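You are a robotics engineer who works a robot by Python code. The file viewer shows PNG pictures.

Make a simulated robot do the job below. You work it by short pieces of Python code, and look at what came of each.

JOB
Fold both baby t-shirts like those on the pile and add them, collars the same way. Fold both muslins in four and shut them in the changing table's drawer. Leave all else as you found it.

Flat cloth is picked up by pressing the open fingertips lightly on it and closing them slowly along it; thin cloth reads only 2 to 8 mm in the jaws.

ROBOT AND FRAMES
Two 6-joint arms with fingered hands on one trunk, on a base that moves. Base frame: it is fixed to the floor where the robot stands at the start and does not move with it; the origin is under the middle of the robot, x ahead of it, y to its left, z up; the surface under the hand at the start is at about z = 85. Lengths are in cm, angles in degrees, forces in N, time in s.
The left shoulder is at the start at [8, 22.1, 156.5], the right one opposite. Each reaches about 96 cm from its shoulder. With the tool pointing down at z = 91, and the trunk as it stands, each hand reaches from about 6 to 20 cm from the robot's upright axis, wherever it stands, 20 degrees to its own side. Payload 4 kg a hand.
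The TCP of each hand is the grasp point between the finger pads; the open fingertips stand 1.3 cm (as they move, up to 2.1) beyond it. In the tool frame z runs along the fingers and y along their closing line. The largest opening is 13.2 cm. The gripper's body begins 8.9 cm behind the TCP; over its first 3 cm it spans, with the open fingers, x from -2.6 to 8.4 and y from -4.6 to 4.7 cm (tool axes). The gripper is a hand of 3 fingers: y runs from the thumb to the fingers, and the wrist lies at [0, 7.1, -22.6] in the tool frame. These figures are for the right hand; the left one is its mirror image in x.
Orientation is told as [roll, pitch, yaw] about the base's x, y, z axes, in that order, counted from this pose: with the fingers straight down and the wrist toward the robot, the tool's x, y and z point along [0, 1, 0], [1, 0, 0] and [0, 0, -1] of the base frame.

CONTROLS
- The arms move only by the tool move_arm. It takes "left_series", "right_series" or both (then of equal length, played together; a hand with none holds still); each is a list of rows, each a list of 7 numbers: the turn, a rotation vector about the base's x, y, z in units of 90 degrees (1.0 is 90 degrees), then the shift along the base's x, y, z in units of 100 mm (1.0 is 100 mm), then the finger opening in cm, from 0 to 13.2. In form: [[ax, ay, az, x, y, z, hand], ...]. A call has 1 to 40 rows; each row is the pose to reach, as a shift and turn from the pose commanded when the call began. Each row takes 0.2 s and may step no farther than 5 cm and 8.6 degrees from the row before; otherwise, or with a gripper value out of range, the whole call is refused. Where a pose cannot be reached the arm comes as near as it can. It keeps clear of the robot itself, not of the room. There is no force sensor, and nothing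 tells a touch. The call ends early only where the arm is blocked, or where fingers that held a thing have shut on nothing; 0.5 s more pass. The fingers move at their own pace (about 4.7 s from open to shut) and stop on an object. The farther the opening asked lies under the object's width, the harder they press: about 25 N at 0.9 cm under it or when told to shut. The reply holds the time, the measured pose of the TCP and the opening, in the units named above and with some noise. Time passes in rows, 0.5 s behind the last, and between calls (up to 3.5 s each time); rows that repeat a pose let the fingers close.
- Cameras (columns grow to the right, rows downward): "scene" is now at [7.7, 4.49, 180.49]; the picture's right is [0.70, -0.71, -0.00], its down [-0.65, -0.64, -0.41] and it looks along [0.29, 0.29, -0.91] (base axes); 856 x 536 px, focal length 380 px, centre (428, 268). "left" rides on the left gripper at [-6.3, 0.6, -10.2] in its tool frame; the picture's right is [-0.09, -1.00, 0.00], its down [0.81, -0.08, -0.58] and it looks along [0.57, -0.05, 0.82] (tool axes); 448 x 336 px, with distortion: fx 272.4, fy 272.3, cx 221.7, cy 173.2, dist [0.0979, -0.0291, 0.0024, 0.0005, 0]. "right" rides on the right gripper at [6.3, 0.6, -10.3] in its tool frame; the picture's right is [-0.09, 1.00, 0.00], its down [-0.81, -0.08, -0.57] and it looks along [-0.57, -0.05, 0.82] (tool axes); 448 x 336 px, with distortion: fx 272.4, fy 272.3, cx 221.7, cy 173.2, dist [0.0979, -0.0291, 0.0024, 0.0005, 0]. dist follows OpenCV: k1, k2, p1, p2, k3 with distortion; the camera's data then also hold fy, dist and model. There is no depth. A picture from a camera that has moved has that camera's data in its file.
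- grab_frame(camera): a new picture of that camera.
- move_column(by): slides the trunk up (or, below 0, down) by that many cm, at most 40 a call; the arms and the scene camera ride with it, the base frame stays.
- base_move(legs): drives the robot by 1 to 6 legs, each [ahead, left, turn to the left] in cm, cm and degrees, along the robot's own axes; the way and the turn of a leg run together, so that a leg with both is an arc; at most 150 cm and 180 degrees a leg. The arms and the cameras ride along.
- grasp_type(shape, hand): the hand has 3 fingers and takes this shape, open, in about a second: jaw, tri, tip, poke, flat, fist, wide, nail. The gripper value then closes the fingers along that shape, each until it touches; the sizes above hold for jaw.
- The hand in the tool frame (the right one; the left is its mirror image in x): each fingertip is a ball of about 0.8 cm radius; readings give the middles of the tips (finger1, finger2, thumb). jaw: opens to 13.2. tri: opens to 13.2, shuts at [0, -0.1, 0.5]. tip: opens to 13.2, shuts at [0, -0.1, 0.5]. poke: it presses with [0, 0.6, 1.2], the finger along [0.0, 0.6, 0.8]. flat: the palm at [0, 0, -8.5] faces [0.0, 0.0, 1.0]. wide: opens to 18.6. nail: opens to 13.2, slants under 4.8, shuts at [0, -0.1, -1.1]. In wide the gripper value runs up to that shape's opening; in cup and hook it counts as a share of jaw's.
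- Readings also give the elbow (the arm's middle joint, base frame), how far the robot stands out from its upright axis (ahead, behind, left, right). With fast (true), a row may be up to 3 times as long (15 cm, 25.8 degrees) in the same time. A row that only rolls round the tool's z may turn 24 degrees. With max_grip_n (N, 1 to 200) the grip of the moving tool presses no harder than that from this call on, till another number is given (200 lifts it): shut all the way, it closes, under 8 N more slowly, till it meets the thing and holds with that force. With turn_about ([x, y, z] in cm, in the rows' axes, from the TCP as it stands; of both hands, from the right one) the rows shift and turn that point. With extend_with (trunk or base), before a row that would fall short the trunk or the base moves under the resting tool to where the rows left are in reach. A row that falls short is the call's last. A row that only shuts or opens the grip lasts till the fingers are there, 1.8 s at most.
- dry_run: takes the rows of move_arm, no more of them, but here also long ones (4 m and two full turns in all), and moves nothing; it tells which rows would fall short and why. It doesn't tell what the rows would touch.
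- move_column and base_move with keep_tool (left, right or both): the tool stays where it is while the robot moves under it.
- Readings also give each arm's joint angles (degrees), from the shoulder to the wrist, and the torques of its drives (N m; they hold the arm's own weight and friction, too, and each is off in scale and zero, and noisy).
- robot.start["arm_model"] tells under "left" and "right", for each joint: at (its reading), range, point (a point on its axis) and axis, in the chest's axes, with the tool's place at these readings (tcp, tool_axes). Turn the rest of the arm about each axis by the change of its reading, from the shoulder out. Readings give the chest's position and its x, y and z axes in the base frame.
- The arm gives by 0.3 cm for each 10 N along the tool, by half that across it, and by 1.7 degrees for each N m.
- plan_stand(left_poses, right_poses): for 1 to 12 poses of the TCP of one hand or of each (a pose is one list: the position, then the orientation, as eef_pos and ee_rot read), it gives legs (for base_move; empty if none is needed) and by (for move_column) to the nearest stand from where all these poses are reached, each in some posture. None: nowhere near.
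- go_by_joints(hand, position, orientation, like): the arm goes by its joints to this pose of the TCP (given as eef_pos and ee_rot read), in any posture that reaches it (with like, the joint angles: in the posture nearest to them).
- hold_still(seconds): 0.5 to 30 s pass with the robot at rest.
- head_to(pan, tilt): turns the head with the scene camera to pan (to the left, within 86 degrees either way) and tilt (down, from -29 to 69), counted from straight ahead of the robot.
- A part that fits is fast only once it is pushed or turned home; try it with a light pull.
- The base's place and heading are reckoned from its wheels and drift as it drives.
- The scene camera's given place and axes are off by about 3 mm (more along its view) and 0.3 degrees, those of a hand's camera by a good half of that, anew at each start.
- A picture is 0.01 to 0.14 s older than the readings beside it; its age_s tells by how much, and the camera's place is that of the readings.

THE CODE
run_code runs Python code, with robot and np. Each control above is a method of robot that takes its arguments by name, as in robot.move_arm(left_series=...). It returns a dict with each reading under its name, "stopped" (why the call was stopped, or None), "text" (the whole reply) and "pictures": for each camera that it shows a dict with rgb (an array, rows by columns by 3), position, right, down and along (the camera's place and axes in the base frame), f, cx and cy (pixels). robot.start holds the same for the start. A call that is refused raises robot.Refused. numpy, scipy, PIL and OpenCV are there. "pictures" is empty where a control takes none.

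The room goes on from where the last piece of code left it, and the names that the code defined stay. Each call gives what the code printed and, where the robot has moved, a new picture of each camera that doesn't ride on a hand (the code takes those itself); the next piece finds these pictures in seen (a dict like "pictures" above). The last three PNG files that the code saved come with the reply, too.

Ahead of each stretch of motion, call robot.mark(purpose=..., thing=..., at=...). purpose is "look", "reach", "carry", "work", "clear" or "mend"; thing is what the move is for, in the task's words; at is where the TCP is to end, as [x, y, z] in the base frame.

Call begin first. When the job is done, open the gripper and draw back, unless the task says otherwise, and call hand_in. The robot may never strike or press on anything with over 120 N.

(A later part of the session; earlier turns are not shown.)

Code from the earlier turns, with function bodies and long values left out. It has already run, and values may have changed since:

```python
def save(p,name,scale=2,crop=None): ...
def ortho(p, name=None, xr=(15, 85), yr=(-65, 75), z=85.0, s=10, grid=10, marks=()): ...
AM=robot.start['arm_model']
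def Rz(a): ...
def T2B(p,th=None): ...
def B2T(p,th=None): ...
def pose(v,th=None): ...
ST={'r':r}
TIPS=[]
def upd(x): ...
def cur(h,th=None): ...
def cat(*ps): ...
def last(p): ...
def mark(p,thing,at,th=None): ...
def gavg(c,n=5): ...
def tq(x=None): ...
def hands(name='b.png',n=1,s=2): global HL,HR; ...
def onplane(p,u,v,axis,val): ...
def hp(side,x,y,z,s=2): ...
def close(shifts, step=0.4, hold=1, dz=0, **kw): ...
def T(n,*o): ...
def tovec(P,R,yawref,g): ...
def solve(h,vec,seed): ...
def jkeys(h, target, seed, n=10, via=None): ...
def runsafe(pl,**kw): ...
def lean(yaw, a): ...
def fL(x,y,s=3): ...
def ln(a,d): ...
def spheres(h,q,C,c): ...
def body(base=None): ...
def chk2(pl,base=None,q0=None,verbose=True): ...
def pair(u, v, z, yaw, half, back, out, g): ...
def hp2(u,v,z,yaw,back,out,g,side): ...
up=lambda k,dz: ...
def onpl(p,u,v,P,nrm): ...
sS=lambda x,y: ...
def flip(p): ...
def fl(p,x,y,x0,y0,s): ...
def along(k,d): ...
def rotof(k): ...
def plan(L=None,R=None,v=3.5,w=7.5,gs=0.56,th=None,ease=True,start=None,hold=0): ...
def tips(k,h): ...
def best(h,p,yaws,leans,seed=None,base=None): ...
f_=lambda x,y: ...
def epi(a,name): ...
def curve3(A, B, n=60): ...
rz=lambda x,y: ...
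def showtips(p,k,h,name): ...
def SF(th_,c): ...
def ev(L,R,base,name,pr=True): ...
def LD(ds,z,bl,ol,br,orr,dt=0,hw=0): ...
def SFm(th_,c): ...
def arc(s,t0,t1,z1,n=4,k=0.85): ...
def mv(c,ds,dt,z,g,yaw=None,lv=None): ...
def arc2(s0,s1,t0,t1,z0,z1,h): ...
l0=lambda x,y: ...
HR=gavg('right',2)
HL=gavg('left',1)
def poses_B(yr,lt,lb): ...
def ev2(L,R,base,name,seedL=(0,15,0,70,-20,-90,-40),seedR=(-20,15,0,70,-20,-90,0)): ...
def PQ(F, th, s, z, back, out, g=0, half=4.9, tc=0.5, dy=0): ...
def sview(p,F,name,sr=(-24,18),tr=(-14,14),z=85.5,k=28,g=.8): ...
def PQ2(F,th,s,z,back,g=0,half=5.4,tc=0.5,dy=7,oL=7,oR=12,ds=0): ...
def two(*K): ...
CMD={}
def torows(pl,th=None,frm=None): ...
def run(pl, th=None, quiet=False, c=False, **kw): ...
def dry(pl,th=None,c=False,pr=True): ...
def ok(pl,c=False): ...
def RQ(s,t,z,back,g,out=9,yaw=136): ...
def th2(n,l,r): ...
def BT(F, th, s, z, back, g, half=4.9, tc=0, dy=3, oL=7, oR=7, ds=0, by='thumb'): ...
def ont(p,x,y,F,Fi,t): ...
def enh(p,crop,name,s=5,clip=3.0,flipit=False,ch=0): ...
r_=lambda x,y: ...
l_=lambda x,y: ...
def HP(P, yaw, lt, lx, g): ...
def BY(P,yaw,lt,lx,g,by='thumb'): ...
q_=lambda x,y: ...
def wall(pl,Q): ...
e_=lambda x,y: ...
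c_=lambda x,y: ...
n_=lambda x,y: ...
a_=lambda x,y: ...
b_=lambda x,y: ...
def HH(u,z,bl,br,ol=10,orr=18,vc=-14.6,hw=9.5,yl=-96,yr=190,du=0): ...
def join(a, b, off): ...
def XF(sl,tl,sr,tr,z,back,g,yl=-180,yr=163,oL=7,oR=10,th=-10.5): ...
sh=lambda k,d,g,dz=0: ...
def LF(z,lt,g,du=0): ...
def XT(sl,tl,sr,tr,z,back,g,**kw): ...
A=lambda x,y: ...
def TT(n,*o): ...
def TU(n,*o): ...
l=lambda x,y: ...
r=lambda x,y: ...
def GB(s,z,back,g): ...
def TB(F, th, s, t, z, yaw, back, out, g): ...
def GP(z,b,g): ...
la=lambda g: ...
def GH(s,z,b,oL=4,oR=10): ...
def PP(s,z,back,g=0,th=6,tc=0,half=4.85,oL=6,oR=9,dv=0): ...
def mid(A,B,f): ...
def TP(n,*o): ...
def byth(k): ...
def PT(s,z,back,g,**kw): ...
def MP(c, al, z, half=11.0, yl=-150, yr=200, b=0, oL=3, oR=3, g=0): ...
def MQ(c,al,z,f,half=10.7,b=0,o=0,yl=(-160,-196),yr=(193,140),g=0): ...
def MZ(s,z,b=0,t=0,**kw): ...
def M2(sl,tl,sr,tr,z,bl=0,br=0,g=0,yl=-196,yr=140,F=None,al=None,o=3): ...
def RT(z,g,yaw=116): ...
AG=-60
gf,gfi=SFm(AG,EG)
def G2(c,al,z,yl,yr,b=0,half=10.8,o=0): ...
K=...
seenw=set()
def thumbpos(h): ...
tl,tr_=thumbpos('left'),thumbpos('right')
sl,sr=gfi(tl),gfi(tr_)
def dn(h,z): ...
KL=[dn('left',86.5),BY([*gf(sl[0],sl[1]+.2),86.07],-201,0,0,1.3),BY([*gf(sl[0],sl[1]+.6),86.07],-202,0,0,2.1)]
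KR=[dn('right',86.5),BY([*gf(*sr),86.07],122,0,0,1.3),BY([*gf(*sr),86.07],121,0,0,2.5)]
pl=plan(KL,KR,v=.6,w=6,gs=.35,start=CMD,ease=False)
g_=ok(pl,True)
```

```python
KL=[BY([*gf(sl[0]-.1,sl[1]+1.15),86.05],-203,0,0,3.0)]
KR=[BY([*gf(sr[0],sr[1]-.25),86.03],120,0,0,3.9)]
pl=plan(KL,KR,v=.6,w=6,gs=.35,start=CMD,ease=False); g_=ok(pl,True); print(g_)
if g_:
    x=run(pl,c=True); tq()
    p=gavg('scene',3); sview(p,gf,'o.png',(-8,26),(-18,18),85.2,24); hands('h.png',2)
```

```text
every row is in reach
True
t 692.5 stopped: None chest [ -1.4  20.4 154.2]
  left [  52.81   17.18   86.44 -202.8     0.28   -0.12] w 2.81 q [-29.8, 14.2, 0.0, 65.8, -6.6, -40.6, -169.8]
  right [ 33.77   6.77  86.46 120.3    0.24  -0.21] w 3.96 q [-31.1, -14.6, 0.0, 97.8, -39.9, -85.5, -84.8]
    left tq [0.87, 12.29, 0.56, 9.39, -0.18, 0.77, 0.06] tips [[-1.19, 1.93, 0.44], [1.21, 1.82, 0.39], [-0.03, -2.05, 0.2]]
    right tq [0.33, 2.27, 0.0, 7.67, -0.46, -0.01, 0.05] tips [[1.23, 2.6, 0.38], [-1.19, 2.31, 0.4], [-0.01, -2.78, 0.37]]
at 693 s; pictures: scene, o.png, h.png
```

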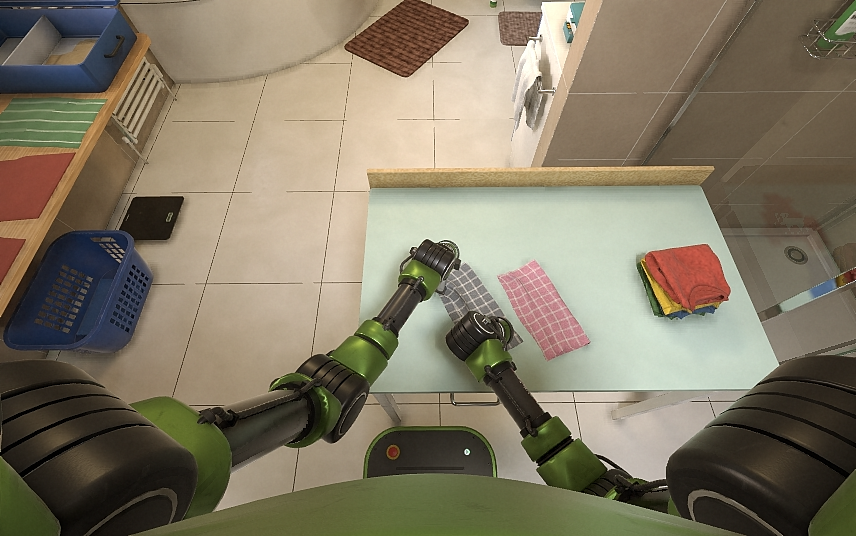

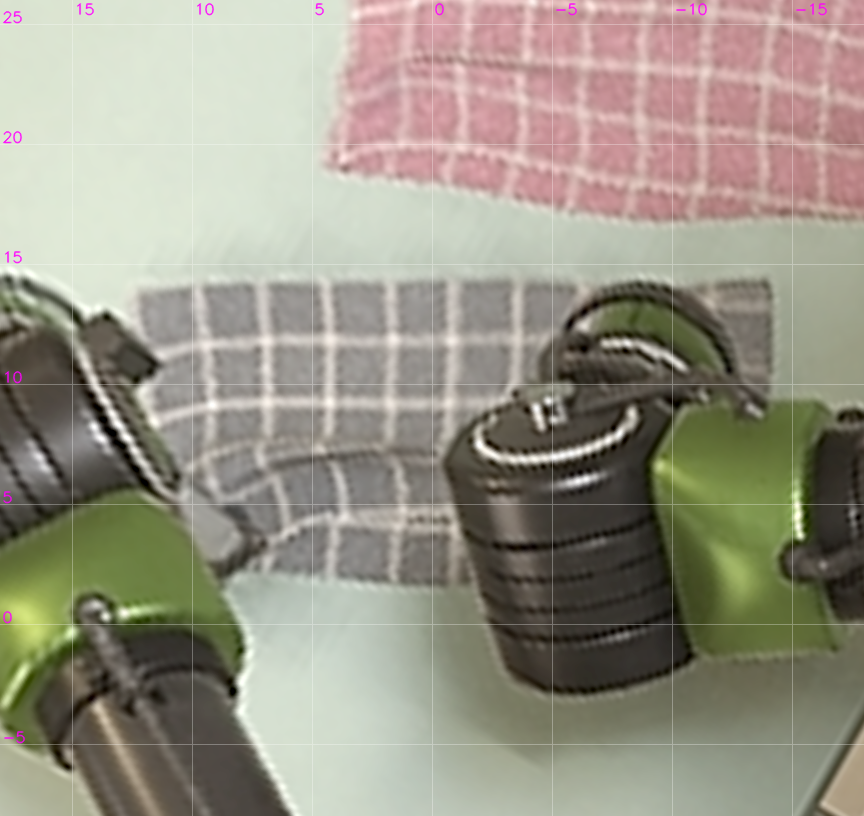

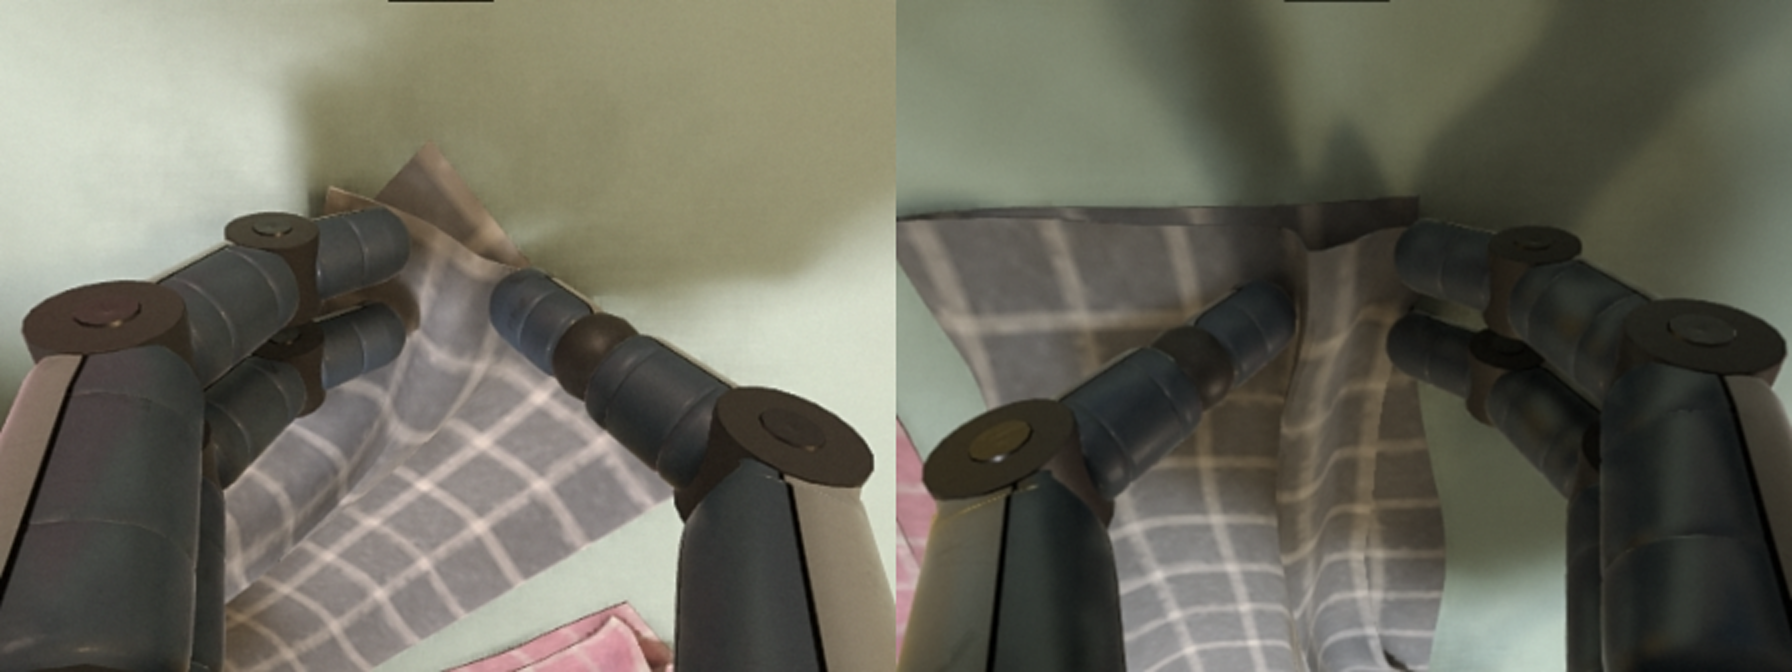

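```python
cl,cr=CMD['left'].copy(),CMD['right'].copy()
KL=[[cl[0],cl[1],89.5,-202,0,0,3.2],[50,23,95,-190,0,0,3.6],[44,30,100,-172,0,0,4]]
KR=[[cr[0],cr[1],89.5,121,0,0,4.0],[32,1,95,138,0,0,4],[30,-8,100,160,0,0,4]]
pl=plan(KL,KR,v=3,w=7,start=CMD); Q=chk2(pl); g_=ok(pl,True); print(g_)
if g_:
    mark('clear','grey muslin',KL[-1]); x=run(pl,c=True)
    p=gavg('scene',4); sview(p,gf,'o.png',(-4,22),(-18,18),85.3,28); hands('h.png',2)
```

```text
left 9 rows; bad [] err 0.0 min [ -29.   -6.   69.  -20.  -72. -171.] max [ -24.   14.  113.   -6.  -43. -148.] step 7.0
right 9 rows; bad [] err 0.0 min [ -32.  -32.  100.  -40.  -89. -171.] max [ 13. -15. 132.  -6. -60. -86.] step 17.0
  gap (np.float64(3.8), 0, 'fore', 'wrist') rightmost (np.float64(-16.2), 8, 'cam') lowest (np.float64(95.6), 0, 'palm')
every row is in reach
True
t 695.4 stopped: None chest [ -1.5  20.4 154.2]
  left [  43.98   29.89  100.04 -171.8     0.2     0.03] w 3.82 q [-24.3, -6.2, 0.0, 112.9, -21.0, -72.6, -147.6]
  right [ 30.06  -8.01 100.06 159.8    0.06  -0.13] w 3.92 q [13.6, -32.6, 0.0, 132.4, -5.0, -60.2, -172.3]
at 695 s; pictures: scene, o.png, h.png
```

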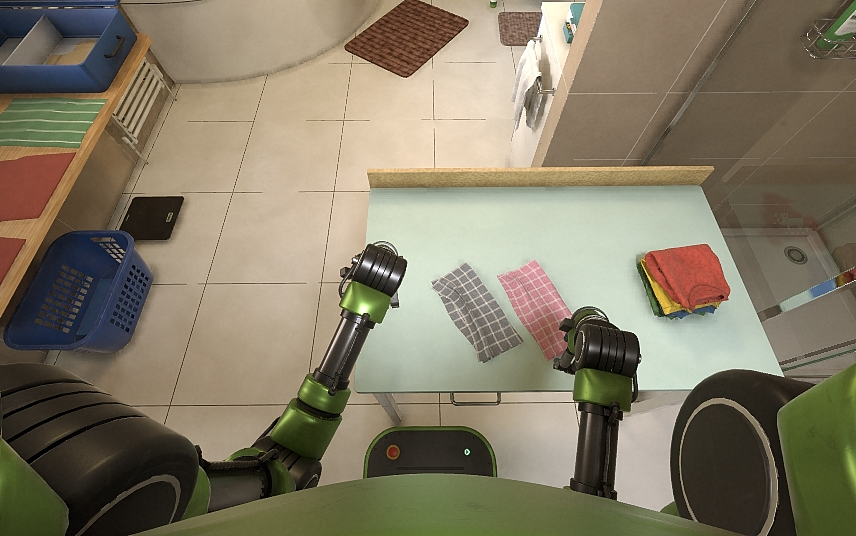

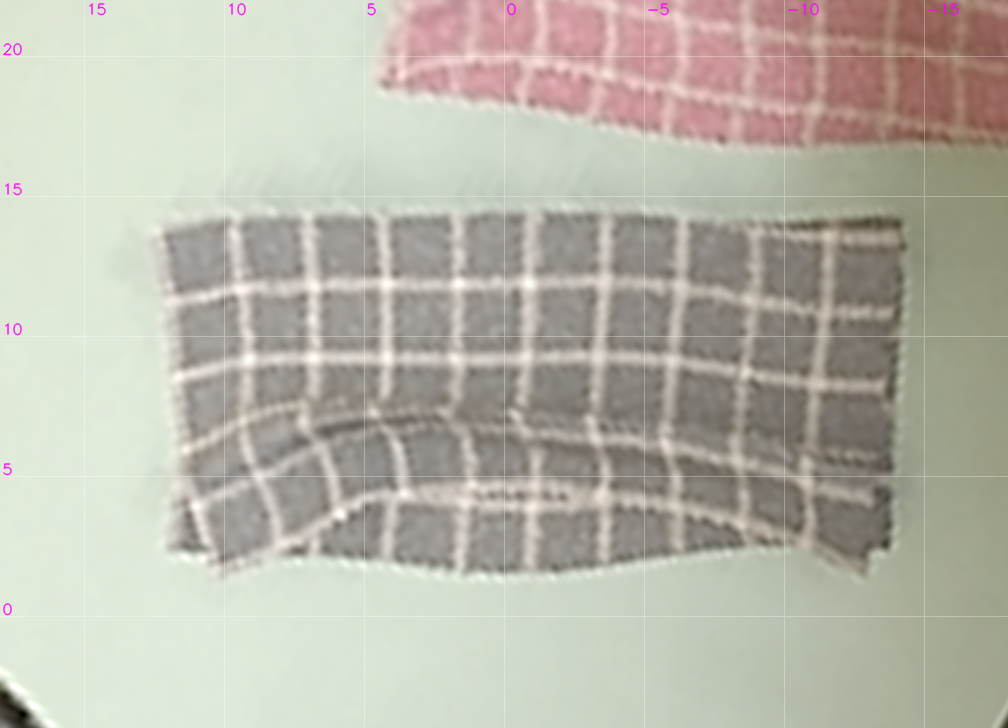

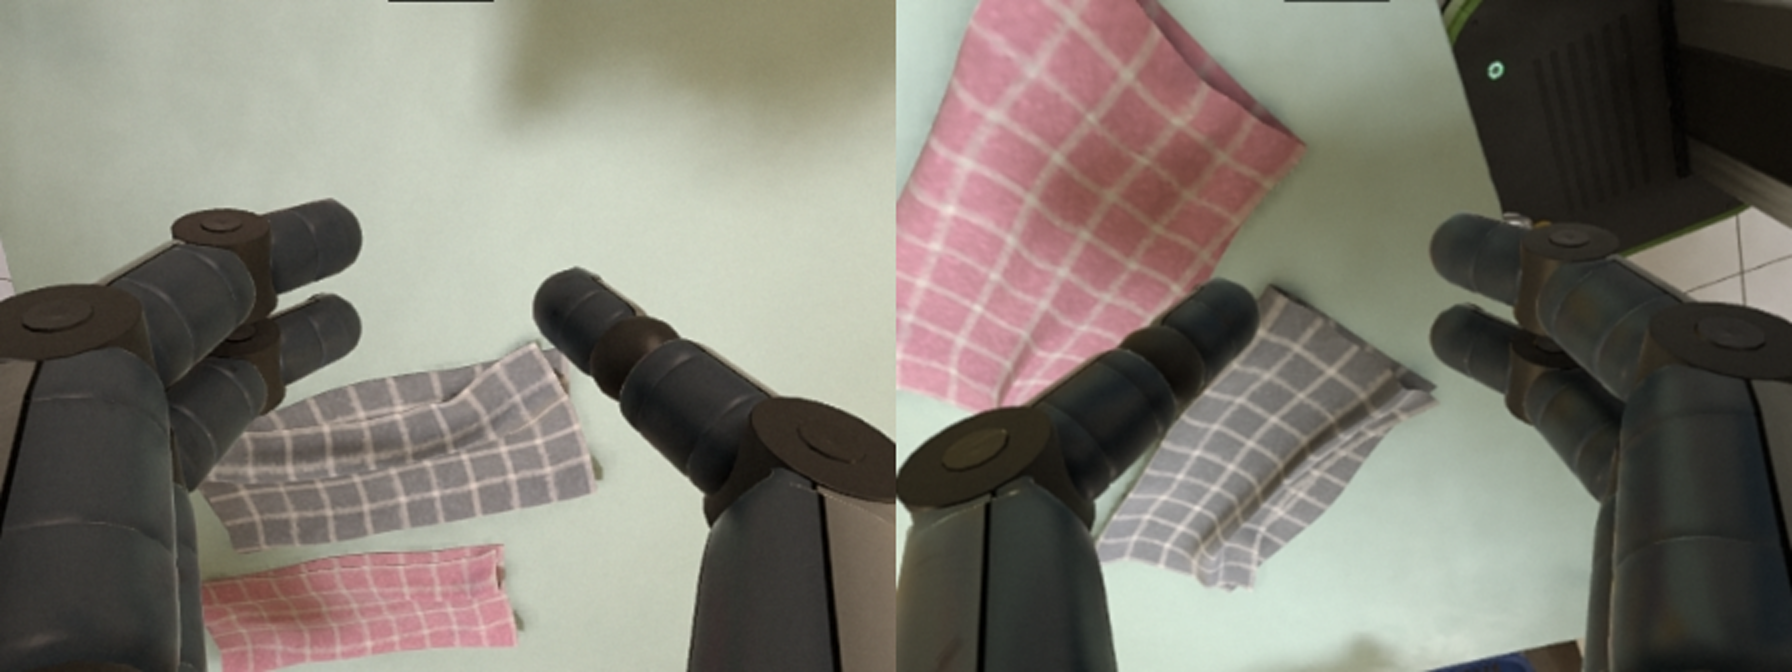

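```python
P=gf(9.9,0.3)
K=[BY([*gf(11,-8),95],142,0,0,3.4),BY([*P,89.5],121,0,0,3.1),BY([*P,86.05],120,0,0,3.1)]
p1=plan(None,K,v=2.8,w=7,start=CMD); p1=cat(p1,{'right':p1['right'][-1:]})
p2=plan(None,[BY([*P,86.05],120,0,0,4.5),BY([*P,86.05],120,0,0,6.0)],v=1,gs=.4,start=last(p1),ease=False)
pl=cat(p1,p2); Q=chk2(pl); g_=ok(pl,True); print(g_)
if g_:
    mark('work','grey muslin',K[-1]); x=run(pl,c=True); tq()
    p=gavg('scene',3); sview(p,gf,'o.png',(-4,22),(-18,18),85.3,28); hands('h.png',2)
```

```text
right 22 rows; bad [] err 0.0 min [ -28.  -32.   78.  -40.  -86. -166.] max [  8.   5. 131.  -9. -61. -87.] step 11.0
  gap (np.float64(2.7), 10, 'box', 'wrist') rightmost (np.float64(-15.0), 0, 'cam') lowest (np.float64(94.2), 21, 'palm')
every row is in reach
True
t 700.4 stopped: None chest [ -1.4  20.5 154.2]
  left [  43.99   29.96  100.02 -171.8     0.3     0.04] w 3.82 q [-24.3, -6.2, 0.0, 112.9, -21.0, -72.6, -147.7]
  right [ 45.26  10.88  86.47 120.2   -0.12  -0.19] w 4.79 q [-27.6, 3.6, 0.0, 79.5, -40.2, -83.0, -87.2]
    left tq [0.67, 6.65, 0.51, 9.52, -0.34, 0.45, 0.09] tips [[-1.2, 2.7, 0.62], [1.21, 2.67, 0.59], [-0.03, -2.88, 0.44]]
    right tq [-0.02, 9.35, -0.13, 7.09, -0.67, -0.06, 0.05] tips [[1.22, 3.13, 0.41], [-1.23, 2.96, 0.34], [0.01, -2.87, 0.21]]
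at 701 s; pictures: scene, o.png, h.png
```

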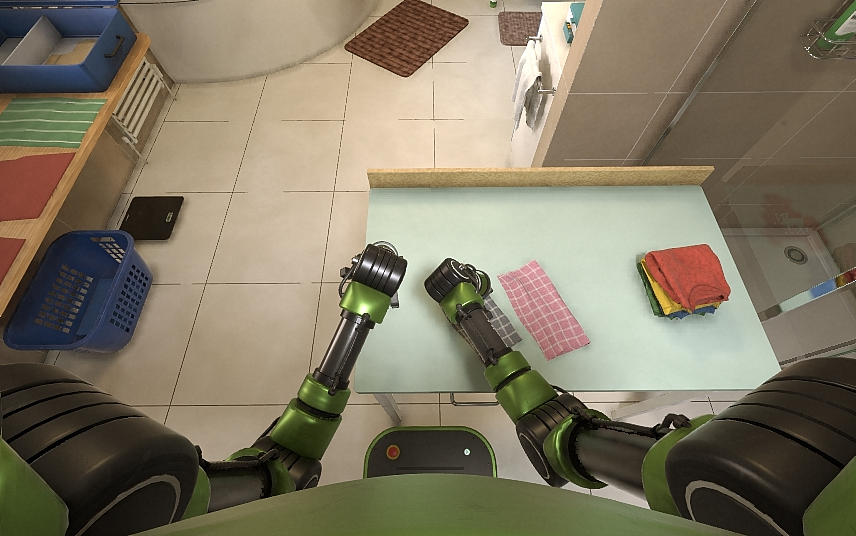

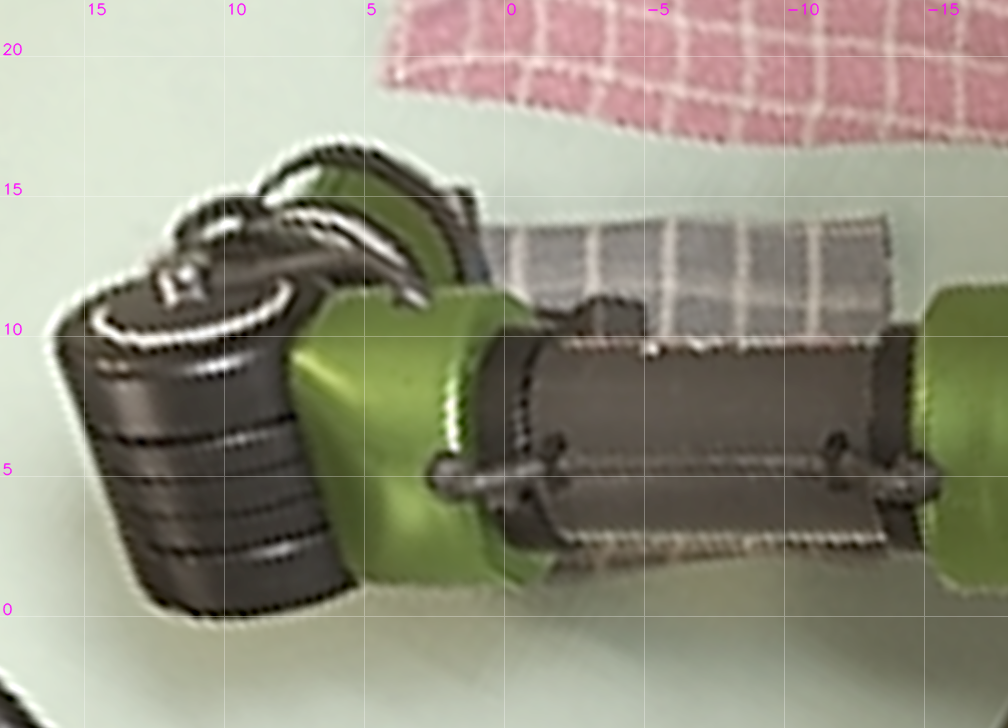

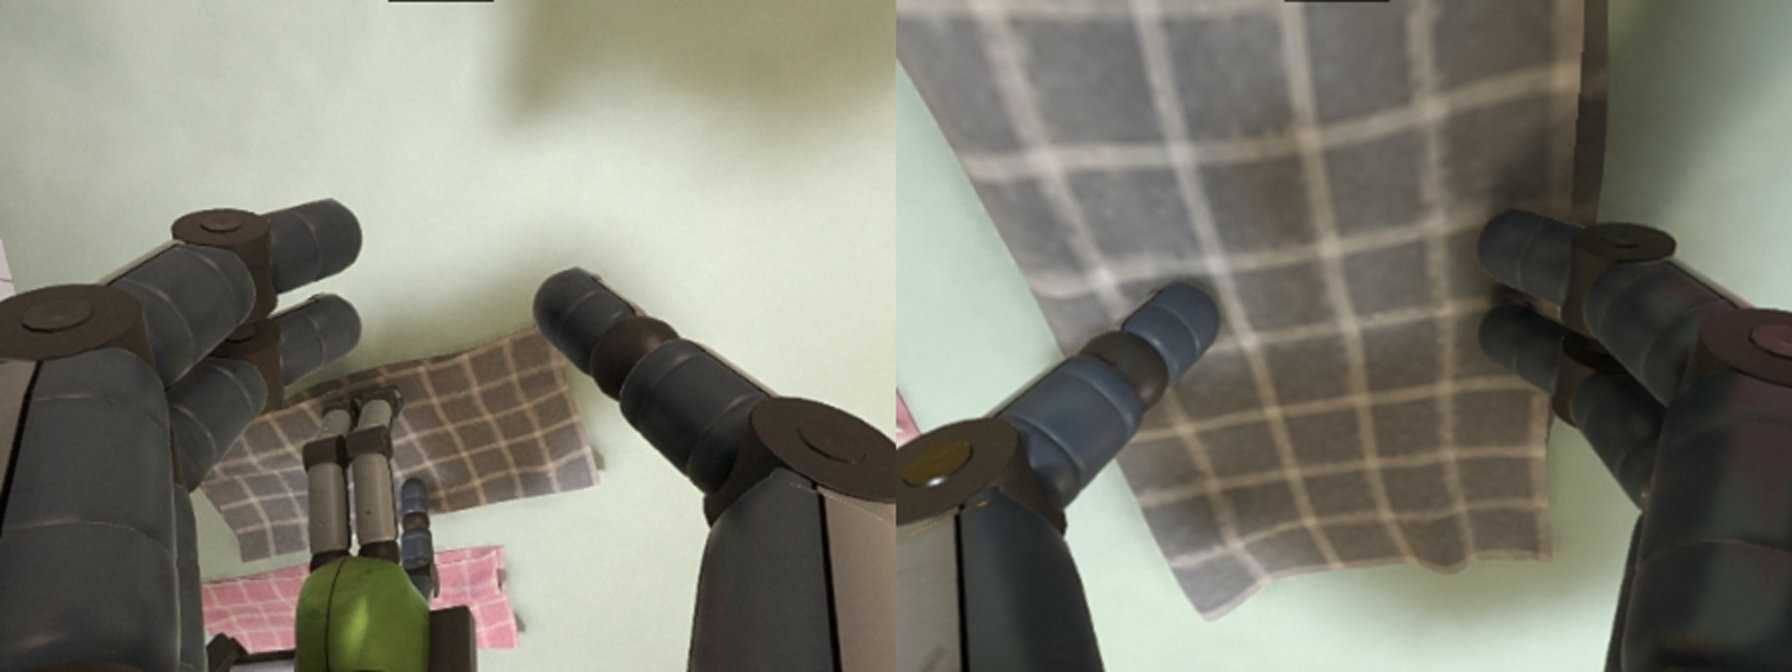

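```python
cr=CMD['right'].copy(); st=dict(CMD); st['right']=np.r_[cr[:6],4.8]
KR=[[cr[0],cr[1],89.5,121,0,0,4.8],[44,3,95,140,0,0,4.4],[43,-8,100,168,0,0,4]]
pl=plan(None,KR,v=3,w=7,start=st); Q=chk2(pl); g_=ok(pl,True); print(g_)
if g_:
    mark('clear','grey muslin',KR[-1]); x=run(pl,c=True)
    p=gavg('scene',4); S0=p; sview(p,gf,'o.png',(-4,22),(-18,18),85.3,28)
    mark('look','floor behind the robot',KR[-1]); x=upd(robot.head_to(pan=-86,tilt=60)); pb=gavg('scene',2); save(pb,'s.png',2)
    ortho(pb,'a.png',(-110,60),(-130,70),0,5,10)
```

```text
right 10 rows; bad [9] err 1.9 min [ -28.  -12.   81.  -40.  -87. -172.] max [  9.   4. 118.  -2. -66. -89.] step 14.0
  gap (np.float64(2.0), 1, 'box', 'wrist') rightmost (np.float64(-16.2), 9, 'cam') lowest (np.float64(95.6), 0, 'palm')
right hand would fall short: row 10 (row 10: joint 6 at its end (1 is at the shoulder); short by 1.0 cm and 2.0 degrees; no clear posture reaches the last pose from here; it does with the base 7.1 cm ahead and 7.1 to the left; it does with the tool turned by [-9.0, -12.0, 0.0] degrees about the base axes; with extend_with the robot looks for a place from which the rows are in reach)
False
at 701 s; pictures: scene
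```

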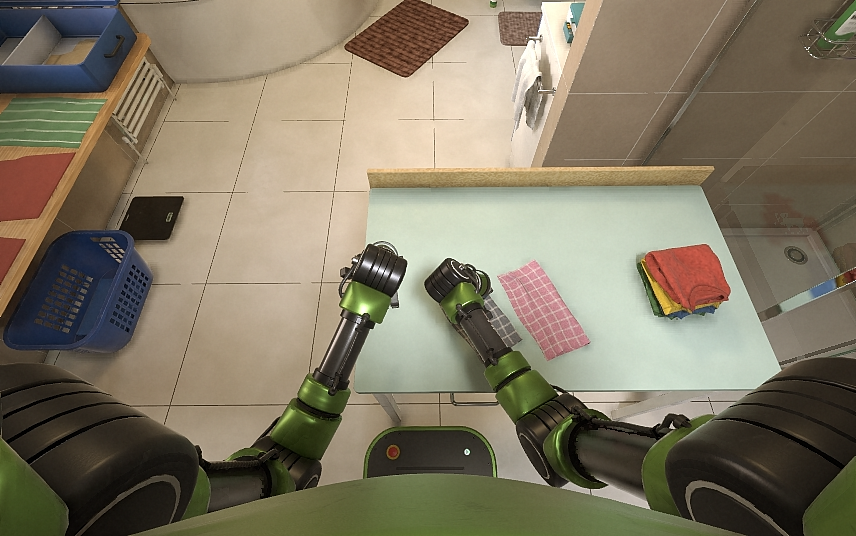

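```python
KR=[[cr[0],cr[1],89.5,121,0,0,4.8],[45,4,95,138,0,0,4.4],[45,-5,100,160,0,0,4]]
pl=plan(None,KR,v=3,w=7,start=st); Q=chk2(pl); g_=ok(pl,True); print(g_)
if g_:
    mark('clear','grey muslin',KR[-1]); x=run(pl,c=True)
    p=gavg('scene',4); S0=p; sview(p,gf,'o.png',(-4,22),(-18,18),85.3,28)
    mark('look','floor behind the robot',KR[-1]); x=upd(robot.head_to(pan=-86,tilt=60)); pb=gavg('scene',2); save(pb,'s.png',2)
    ortho(pb,'a.png',(-110,60),(-130,70),0,5,10)
```

```text
right 9 rows; bad [] err 0.0 min [ -28.   -9.   82.  -40.  -87. -161.] max [  2.   4. 115. -13. -68. -89.] step 12.0
  gap (np.float64(1.9), 1, 'box', 'wrist') rightmost (np.float64(-13.2), 8, 'cam') lowest (np.float64(95.6), 0, 'palm')
every row is in reach
True
t 703.3 stopped: None chest [ -1.4  20.4 154.2]
  left [  44.     29.9   100.03 -171.8     0.31   -0.06] w 3.82 q [-24.3, -6.2, 0.0, 112.9, -20.9, -72.6, -147.7]
  right [ 45.03  -5.09  99.98 160.1    0.06  -0.13] w 4.07 q [2.3, -9.0, 0.0, 115.4, -12.2, -68.3, -161.5]
at 705 s; pictures: scene, o.png, s.png, a.png
```

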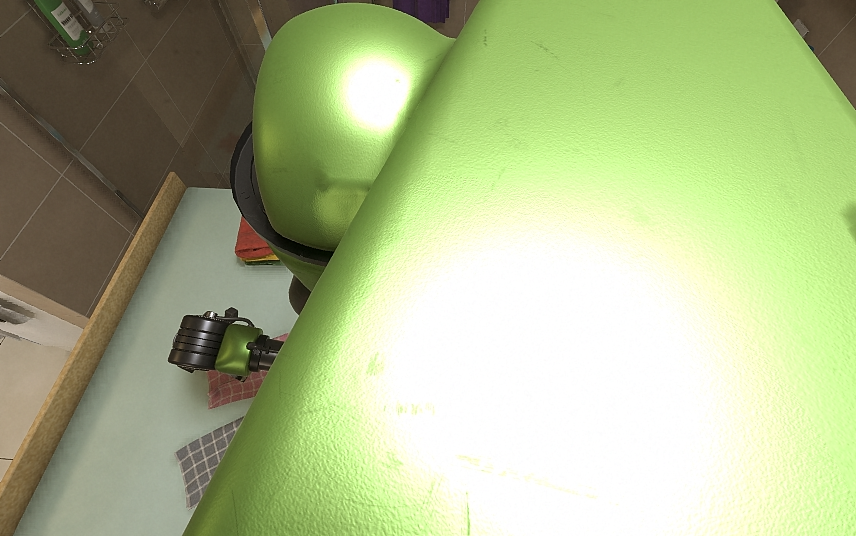

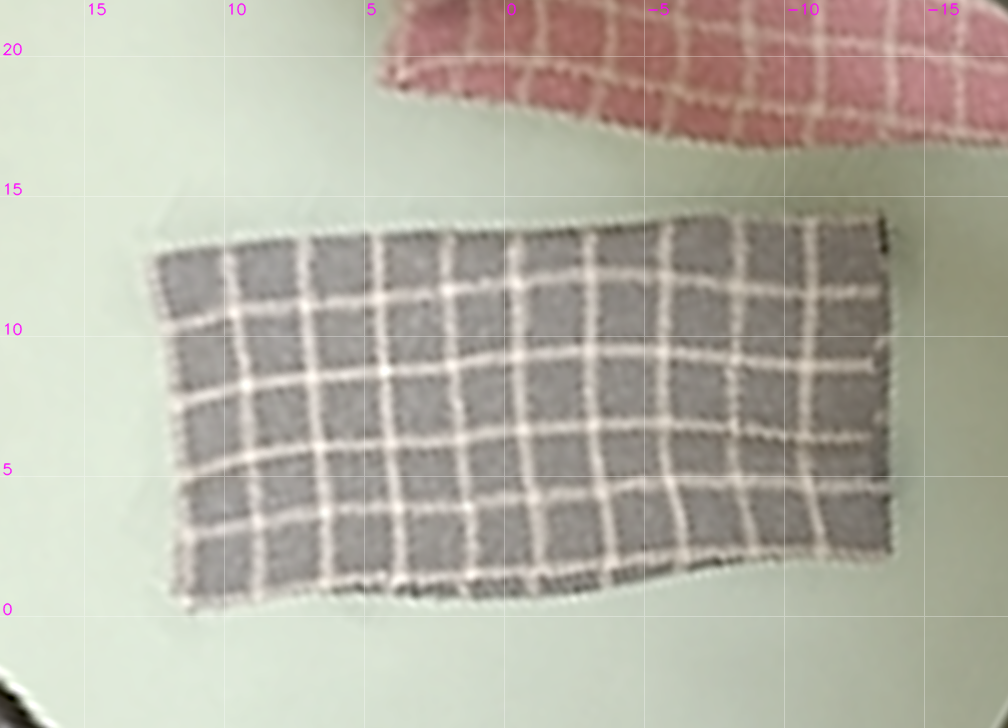

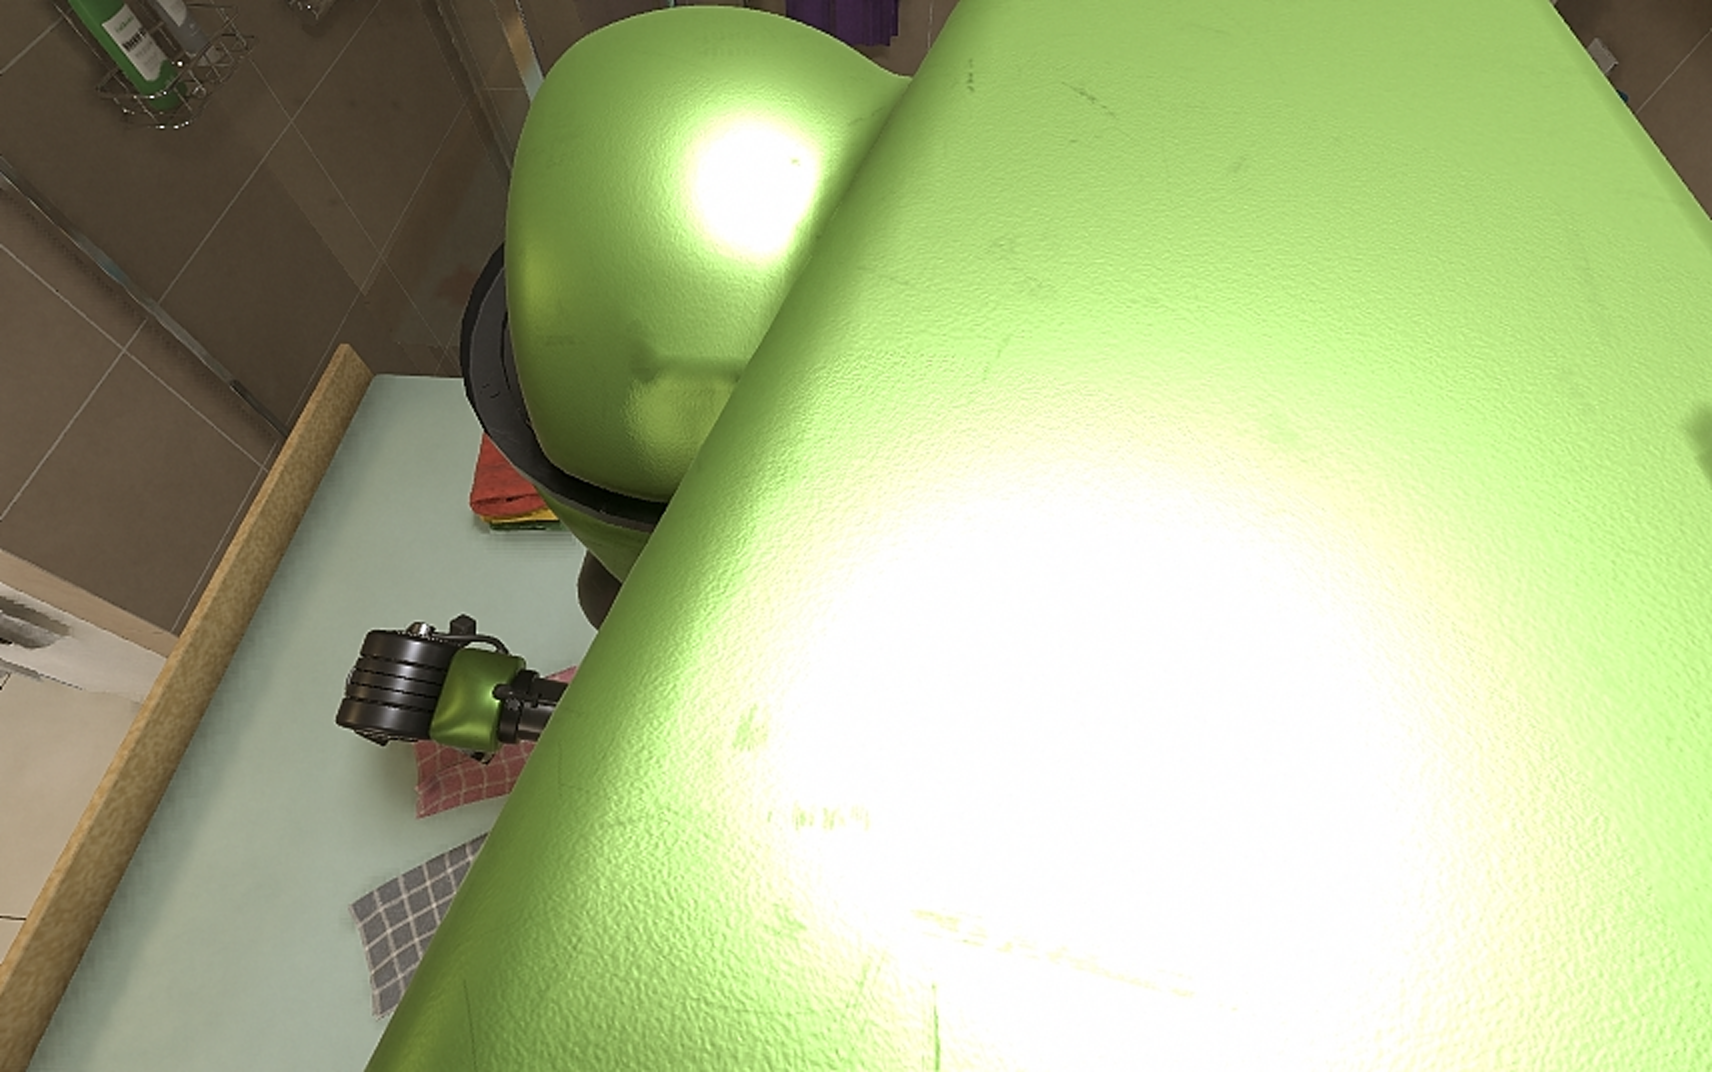

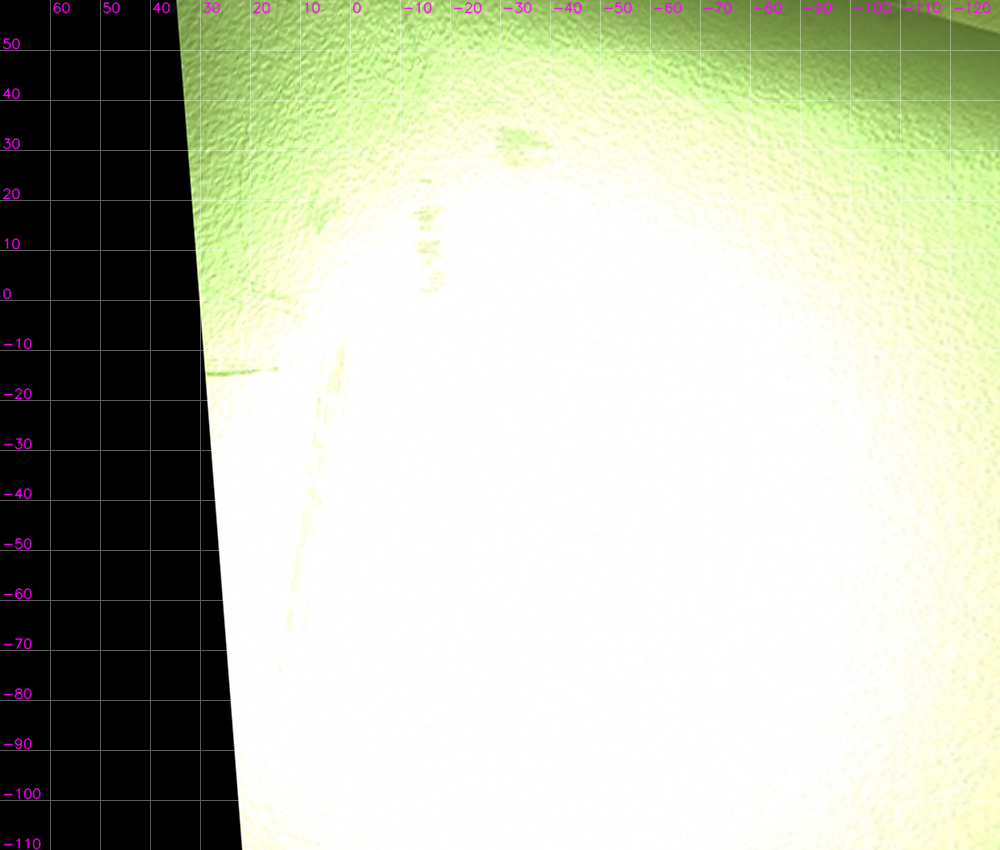

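```python
x=upd(robot.head_to(pan=0,tilt=62)); hands('h.png',2)
for n,pp in(('L',HL),('R',HR)): print(n,np.round(pp['position'],1),np.round(pp['along'],2),np.round(pp['right'],2))
```

```text
L [ 42.5  36.1 110.3] [ 0.13 -0.56 -0.82] [ 0.97  0.23 -0.01]
R [ 42.4 -10.9 110.2] [ 0.24  0.52 -0.82] [-0.9   0.43  0.  ]
at 707 s; pictures: scene, h.png
```

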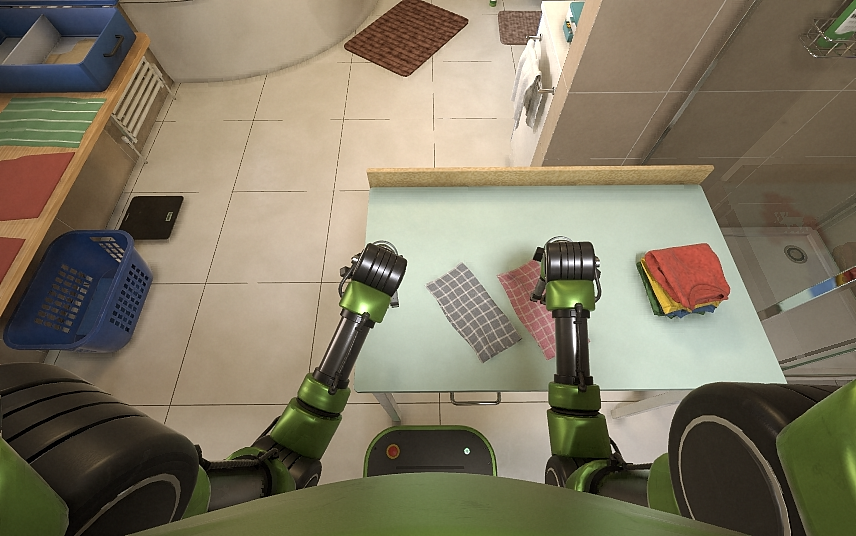

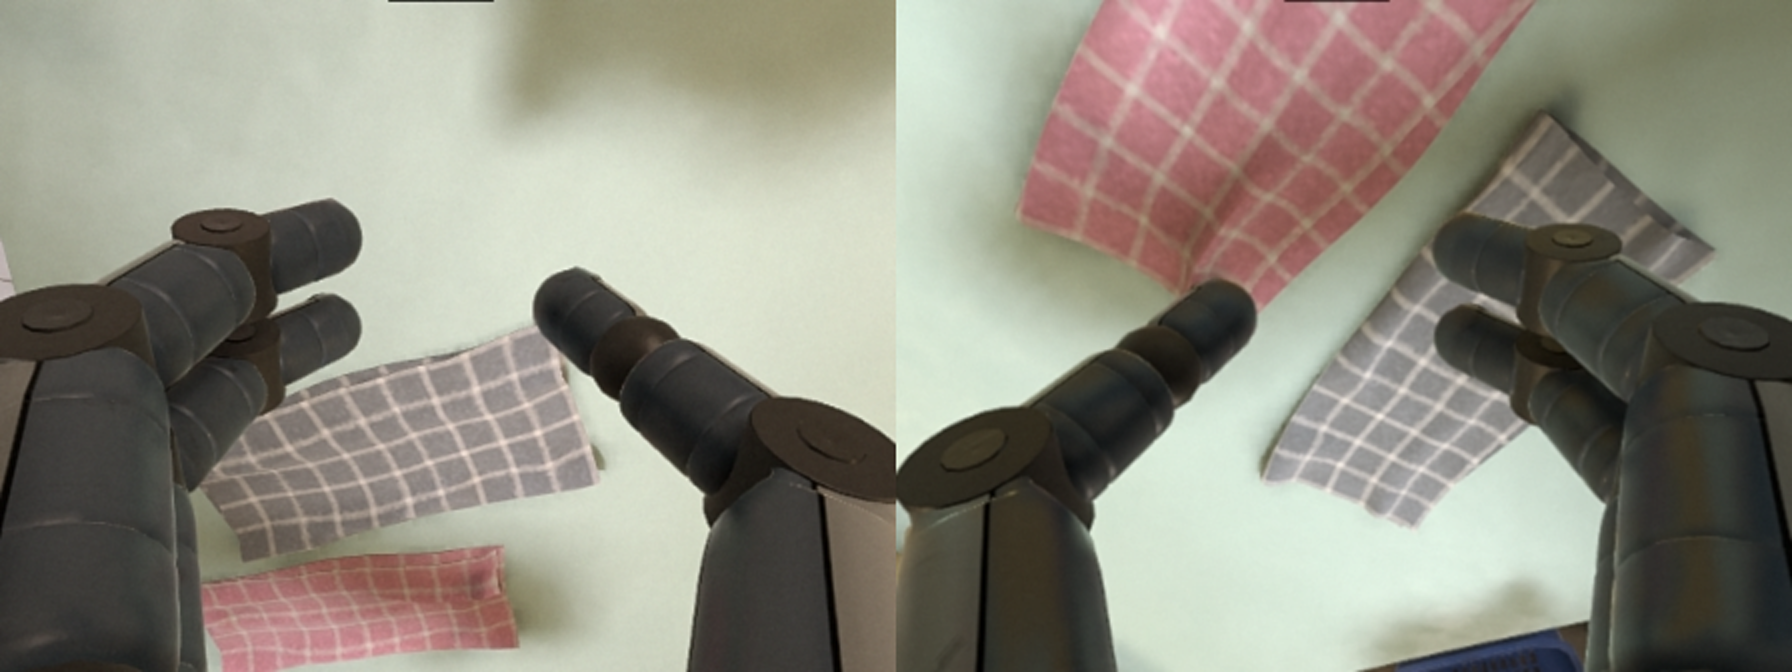

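```python
def camproj(k,h,X):
    P,R=pose(k); sx=1 if h=='right' else -1
    o=P+R@np.array([6.3*sx,.6,-10.3]); r_=R@np.array([-.09,1.0*sx,0]); d_=R@np.array([-.81*sx,-.08,-.57]); a_=R@np.array([-.57*sx,-.05,.82])
    out=[]
    for x_ in X:
        w=T2B(x_)-o; out.append((int(221.7+272*(w@r_)/(w@a_)),int(173+272*(w@d_)/(w@a_))))
    return out
X=[(-30,-38,0),(-58,-38,0),(-58,12,0),(-30,12,0)]
for k in([24,-12,100,150,10,8,4],[22,-12,100,150,15,12,4],[22,-14,100,145,18,12,4]):
    print(k,camproj(k,'right',X)); pl=plan(None,[[34,-8,101,155,k[4]/2,k[5]/2,4],k],v=3.5); chk2(pl); print(ok(pl))
```

```text
[24, -12, 100, 150, 10, 8, 4] [(293, -106), (374, -175), (428, -13), (358, 36)]
right 8 rows; bad [] err 0.0 min [   2.  -35.  117.  -21.  -73. -164.] max [  13.  -10.  134.  -13.  -68. -161.] step 4.0
  gap (np.float64(16.4), 0, 'wrist', 'wrist') rightmost (np.float64(-18.0), 7, 'cam') lowest (np.float64(107.4), 7, 'palm')
every row is in reach
True
[22, -12, 100, 150, 15, 12, 4] [(271, -51), (339, -106), (398, 26), (338, 70)]
right 9 rows; bad [] err 0.0 min [   2.  -36.  117.  -28.  -76. -161.] max [   7.  -10.  133.  -14.  -70. -160.] step 4.0
  gap (np.float64(16.2), 1, 'wrist', 'wrist') rightmost (np.float64(-17.1), 8, 'cam') lowest (np.float64(107.1), 8, 'palm')
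every row is in reach
True
[22, -14, 100, 145, 18, 12, 4] [(257, -37), (318, -95), (389, 24), (334, 72)]
right 9 rows; bad [] err 0.0 min [   1.  -33.  117.  -29.  -79. -162.] max [  12.  -10.  131.  -14.  -70. -161.] step 4.0
  gap (np.float64(16.1), 1, 'wrist', 'wrist') rightmost (np.float64(-18.8), 8, 'cam') lowest (np.float64(106.9), 8, 'palm')
every row is in reach
True
at 707 s; pictures: scene
```

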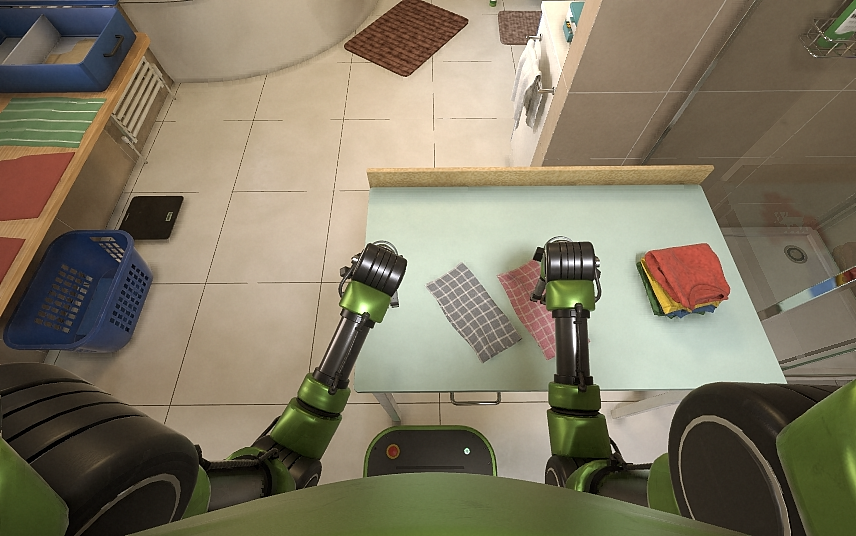

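```python
for k in([20,-14,100,150,25,24,4],[20,-16,100,150,28,28,4],[20,-18,100,145,30,30,4]):
    print(k,camproj(k,'right',X)); pl=plan(None,[[33,-9,101,155,k[4]/2,k[5]/2,4],k],v=3.5); chk2(pl); print(ok(pl))
# handle poses from the new stand
def HG(u,v,z,p,g,yaw=0): return [u,v,z,yaw,-p,0,g]
for base in((-22,-32,0,-10),(-22,-32,0,-18),(-28,-32,0,-14)):
    Lk=[HG(12,8.5,90,50,4),HG(17,8.5,80,66,4),HG(23,8.5,78,66,0),HG(12,8.5,78,66,0),HG(2,8.5,78,66,0),HG(-5,8.5,78,66,0)]
    Q=ev2(Lk,[[20+base[0],-16+base[1],100+base[3],150,28,28,4]]*6,base,str(base),(0,0,0,90,0,0,0),ST['r']['right_joint angles']); print(Q['left'].round())
print(AM['left']['range'])
```

```text
[20, -14, 100, 150, 25, 24, 4] [(256, 50), (307, 12), (373, 107), (324, 145)]
right 10 rows; bad [] err 0.0 min [  -2.  -33.  117.  -41.  -83. -161.] max [   1.  -10.  128.  -14.  -71. -159.] step 4.0
  gap (np.float64(15.4), 3, 'wrist', 'wrist') rightmost (np.float64(-16.7), 9, 'thumb') lowest (np.float64(105.7), 9, 'palm')
every row is in reach
True
[20, -16, 100, 150, 28, 28, 4] [(257, 78), (305, 43), (373, 132), (326, 169)]
right 10 rows; bad [] err 0.0 min [  -3.  -31.  116.  -44.  -84. -163.] max [   1.  -10.  126.  -15.  -71. -161.] step 4.0
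  gap (np.float64(14.6), 3, 'wrist', 'wrist') rightmost (np.float64(-18.5), 9, 'thumb') lowest (np.float64(105.1), 9, 'palm')
every row is in reach
True
[20, -18, 100, 145, 30, 30, 4] [(264, 91), (309, 53), (387, 134), (343, 176)]
right 10 rows; bad [] err 0.0 min [  -4.  -30.  116.  -49.  -85. -161.] max [   4.  -10.  124.  -15.  -71. -161.] step 5.0
  gap (np.float64(14.2), 3, 'wrist', 'wrist') rightmost (np.float64(-20.7), 9, 'thumb') lowest (np.float64(104.7), 9, 'palm')
every row is in reach
True
(-22, -32, 0, -10) errL [0.0, 0.0, 0.0, 0.0, 0.0, 0.0] errR [0.0, 0.0, 0.0, 0.0, 0.0, 0.0]
    gap [(27.9, 'cam', 'wri'), (28.0, 'elb', 'elb'), (27.4, 'elb', 'elb'), (29.7, 'elb', 'elb'), (32.6, 'upp', 'upp'), (21.8, 'elb', 'elb')]
    j6 [-83. -46. -46. -39. -59. -22.] [-81. -81. -81. -81. -81. -81.] j7 [  7.   9.   7.  15. 104. -31.] [-163. -163. -163. -163. -163. -163.]
[[ -7. -36.   0. 129.  -1. -83.   7.]
 [ -7. -31.   0. 102.  -4. -46.   9.]
 [ -5. -21.   0.  93.  -3. -46.   7.]
 [-11. -36.   0. 101.  -7. -39.  15.]
 [-87. -46.   0. 103. -31. -59. 104.]
 [ 15. -56.   0. 102.  19. -22. -31.]]
(-22, -32, 0, -18) errL [0.0, 0.0, 0.0, 0.0, 0.0, 0.0] errR [0.0, 0.0, 0.0, 0.0, 0.0, 0.0]
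    gap [(26.8, 'cam', 'wri'), (28.1, 'wri', 'wri'), (27.3, 'elb', 'elb'), (29.2, 'wri', 'wri'), (31.6, 'cam', 'wri'), (24.0, 'elb', 'elb')]
    j6 [-97. -58. -59. -50. -67. -29.] [-81. -81. -81. -81. -81. -81.] j7 [  7.   8.   6.  13.  98. -26.] [-163. -163. -163. -163. -163. -163.]
[[ -7. -35.   0. 142.  -1. -97.   7.]
 [ -7. -35.   0. 118.  -4. -58.   8.]
 [ -5. -25.   0. 110.  -2. -59.   6.]
 [-11. -41.   0. 117.  -6. -50.  13.]
 [-87. -53.   0. 120. -28. -67.  98.]
 [ 15. -65.   0. 119.  14. -29. -26.]]
(-28, -32, 0, -14) errL [0.0, 0.0, 0.0, 0.0, 0.0, 0.0] errR [0.0, 0.0, 0.0, 0.0, 0.0, 0.0]
    gap [(27.3, 'elb', 'elb'), (27.3, 'elb', 'elb'), (27.8, 'elb', 'elb'), (27.9, 'elb', 'elb'), (31.3, 'wri', 'wri'), (5.4, 'elb', 'upp')]
    j6 [-95. -55. -55. -49. -42. -49.] [-81. -81. -81. -81. -81. -81.] j7 [  5.   6.   5.   9.  24. -84.] [-163. -163. -163. -163. -163. -163.]
[[ -5. -26.   0. 130.  -1. -95.   5.]
 [ -5. -24.   0. 106.  -3. -55.   6.]
 [ -4. -15.   0.  95.  -2. -55.   5.]
 [ -7. -31.   0. 106.  -4. -49.   9.]
 [-17. -44.   0. 111. -11. -42.  24.]
 [ 64. -55.   0. 112.  31. -49. -84.]]
[[-107.0, 107.0], [-66.0, 124.0], [0.0, 0.0], [2.0, 147.0], [-164.0, 164.0], [-115.0, 115.0], [-172.0, 172.0]]
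at 707 s; pictures: scene
```

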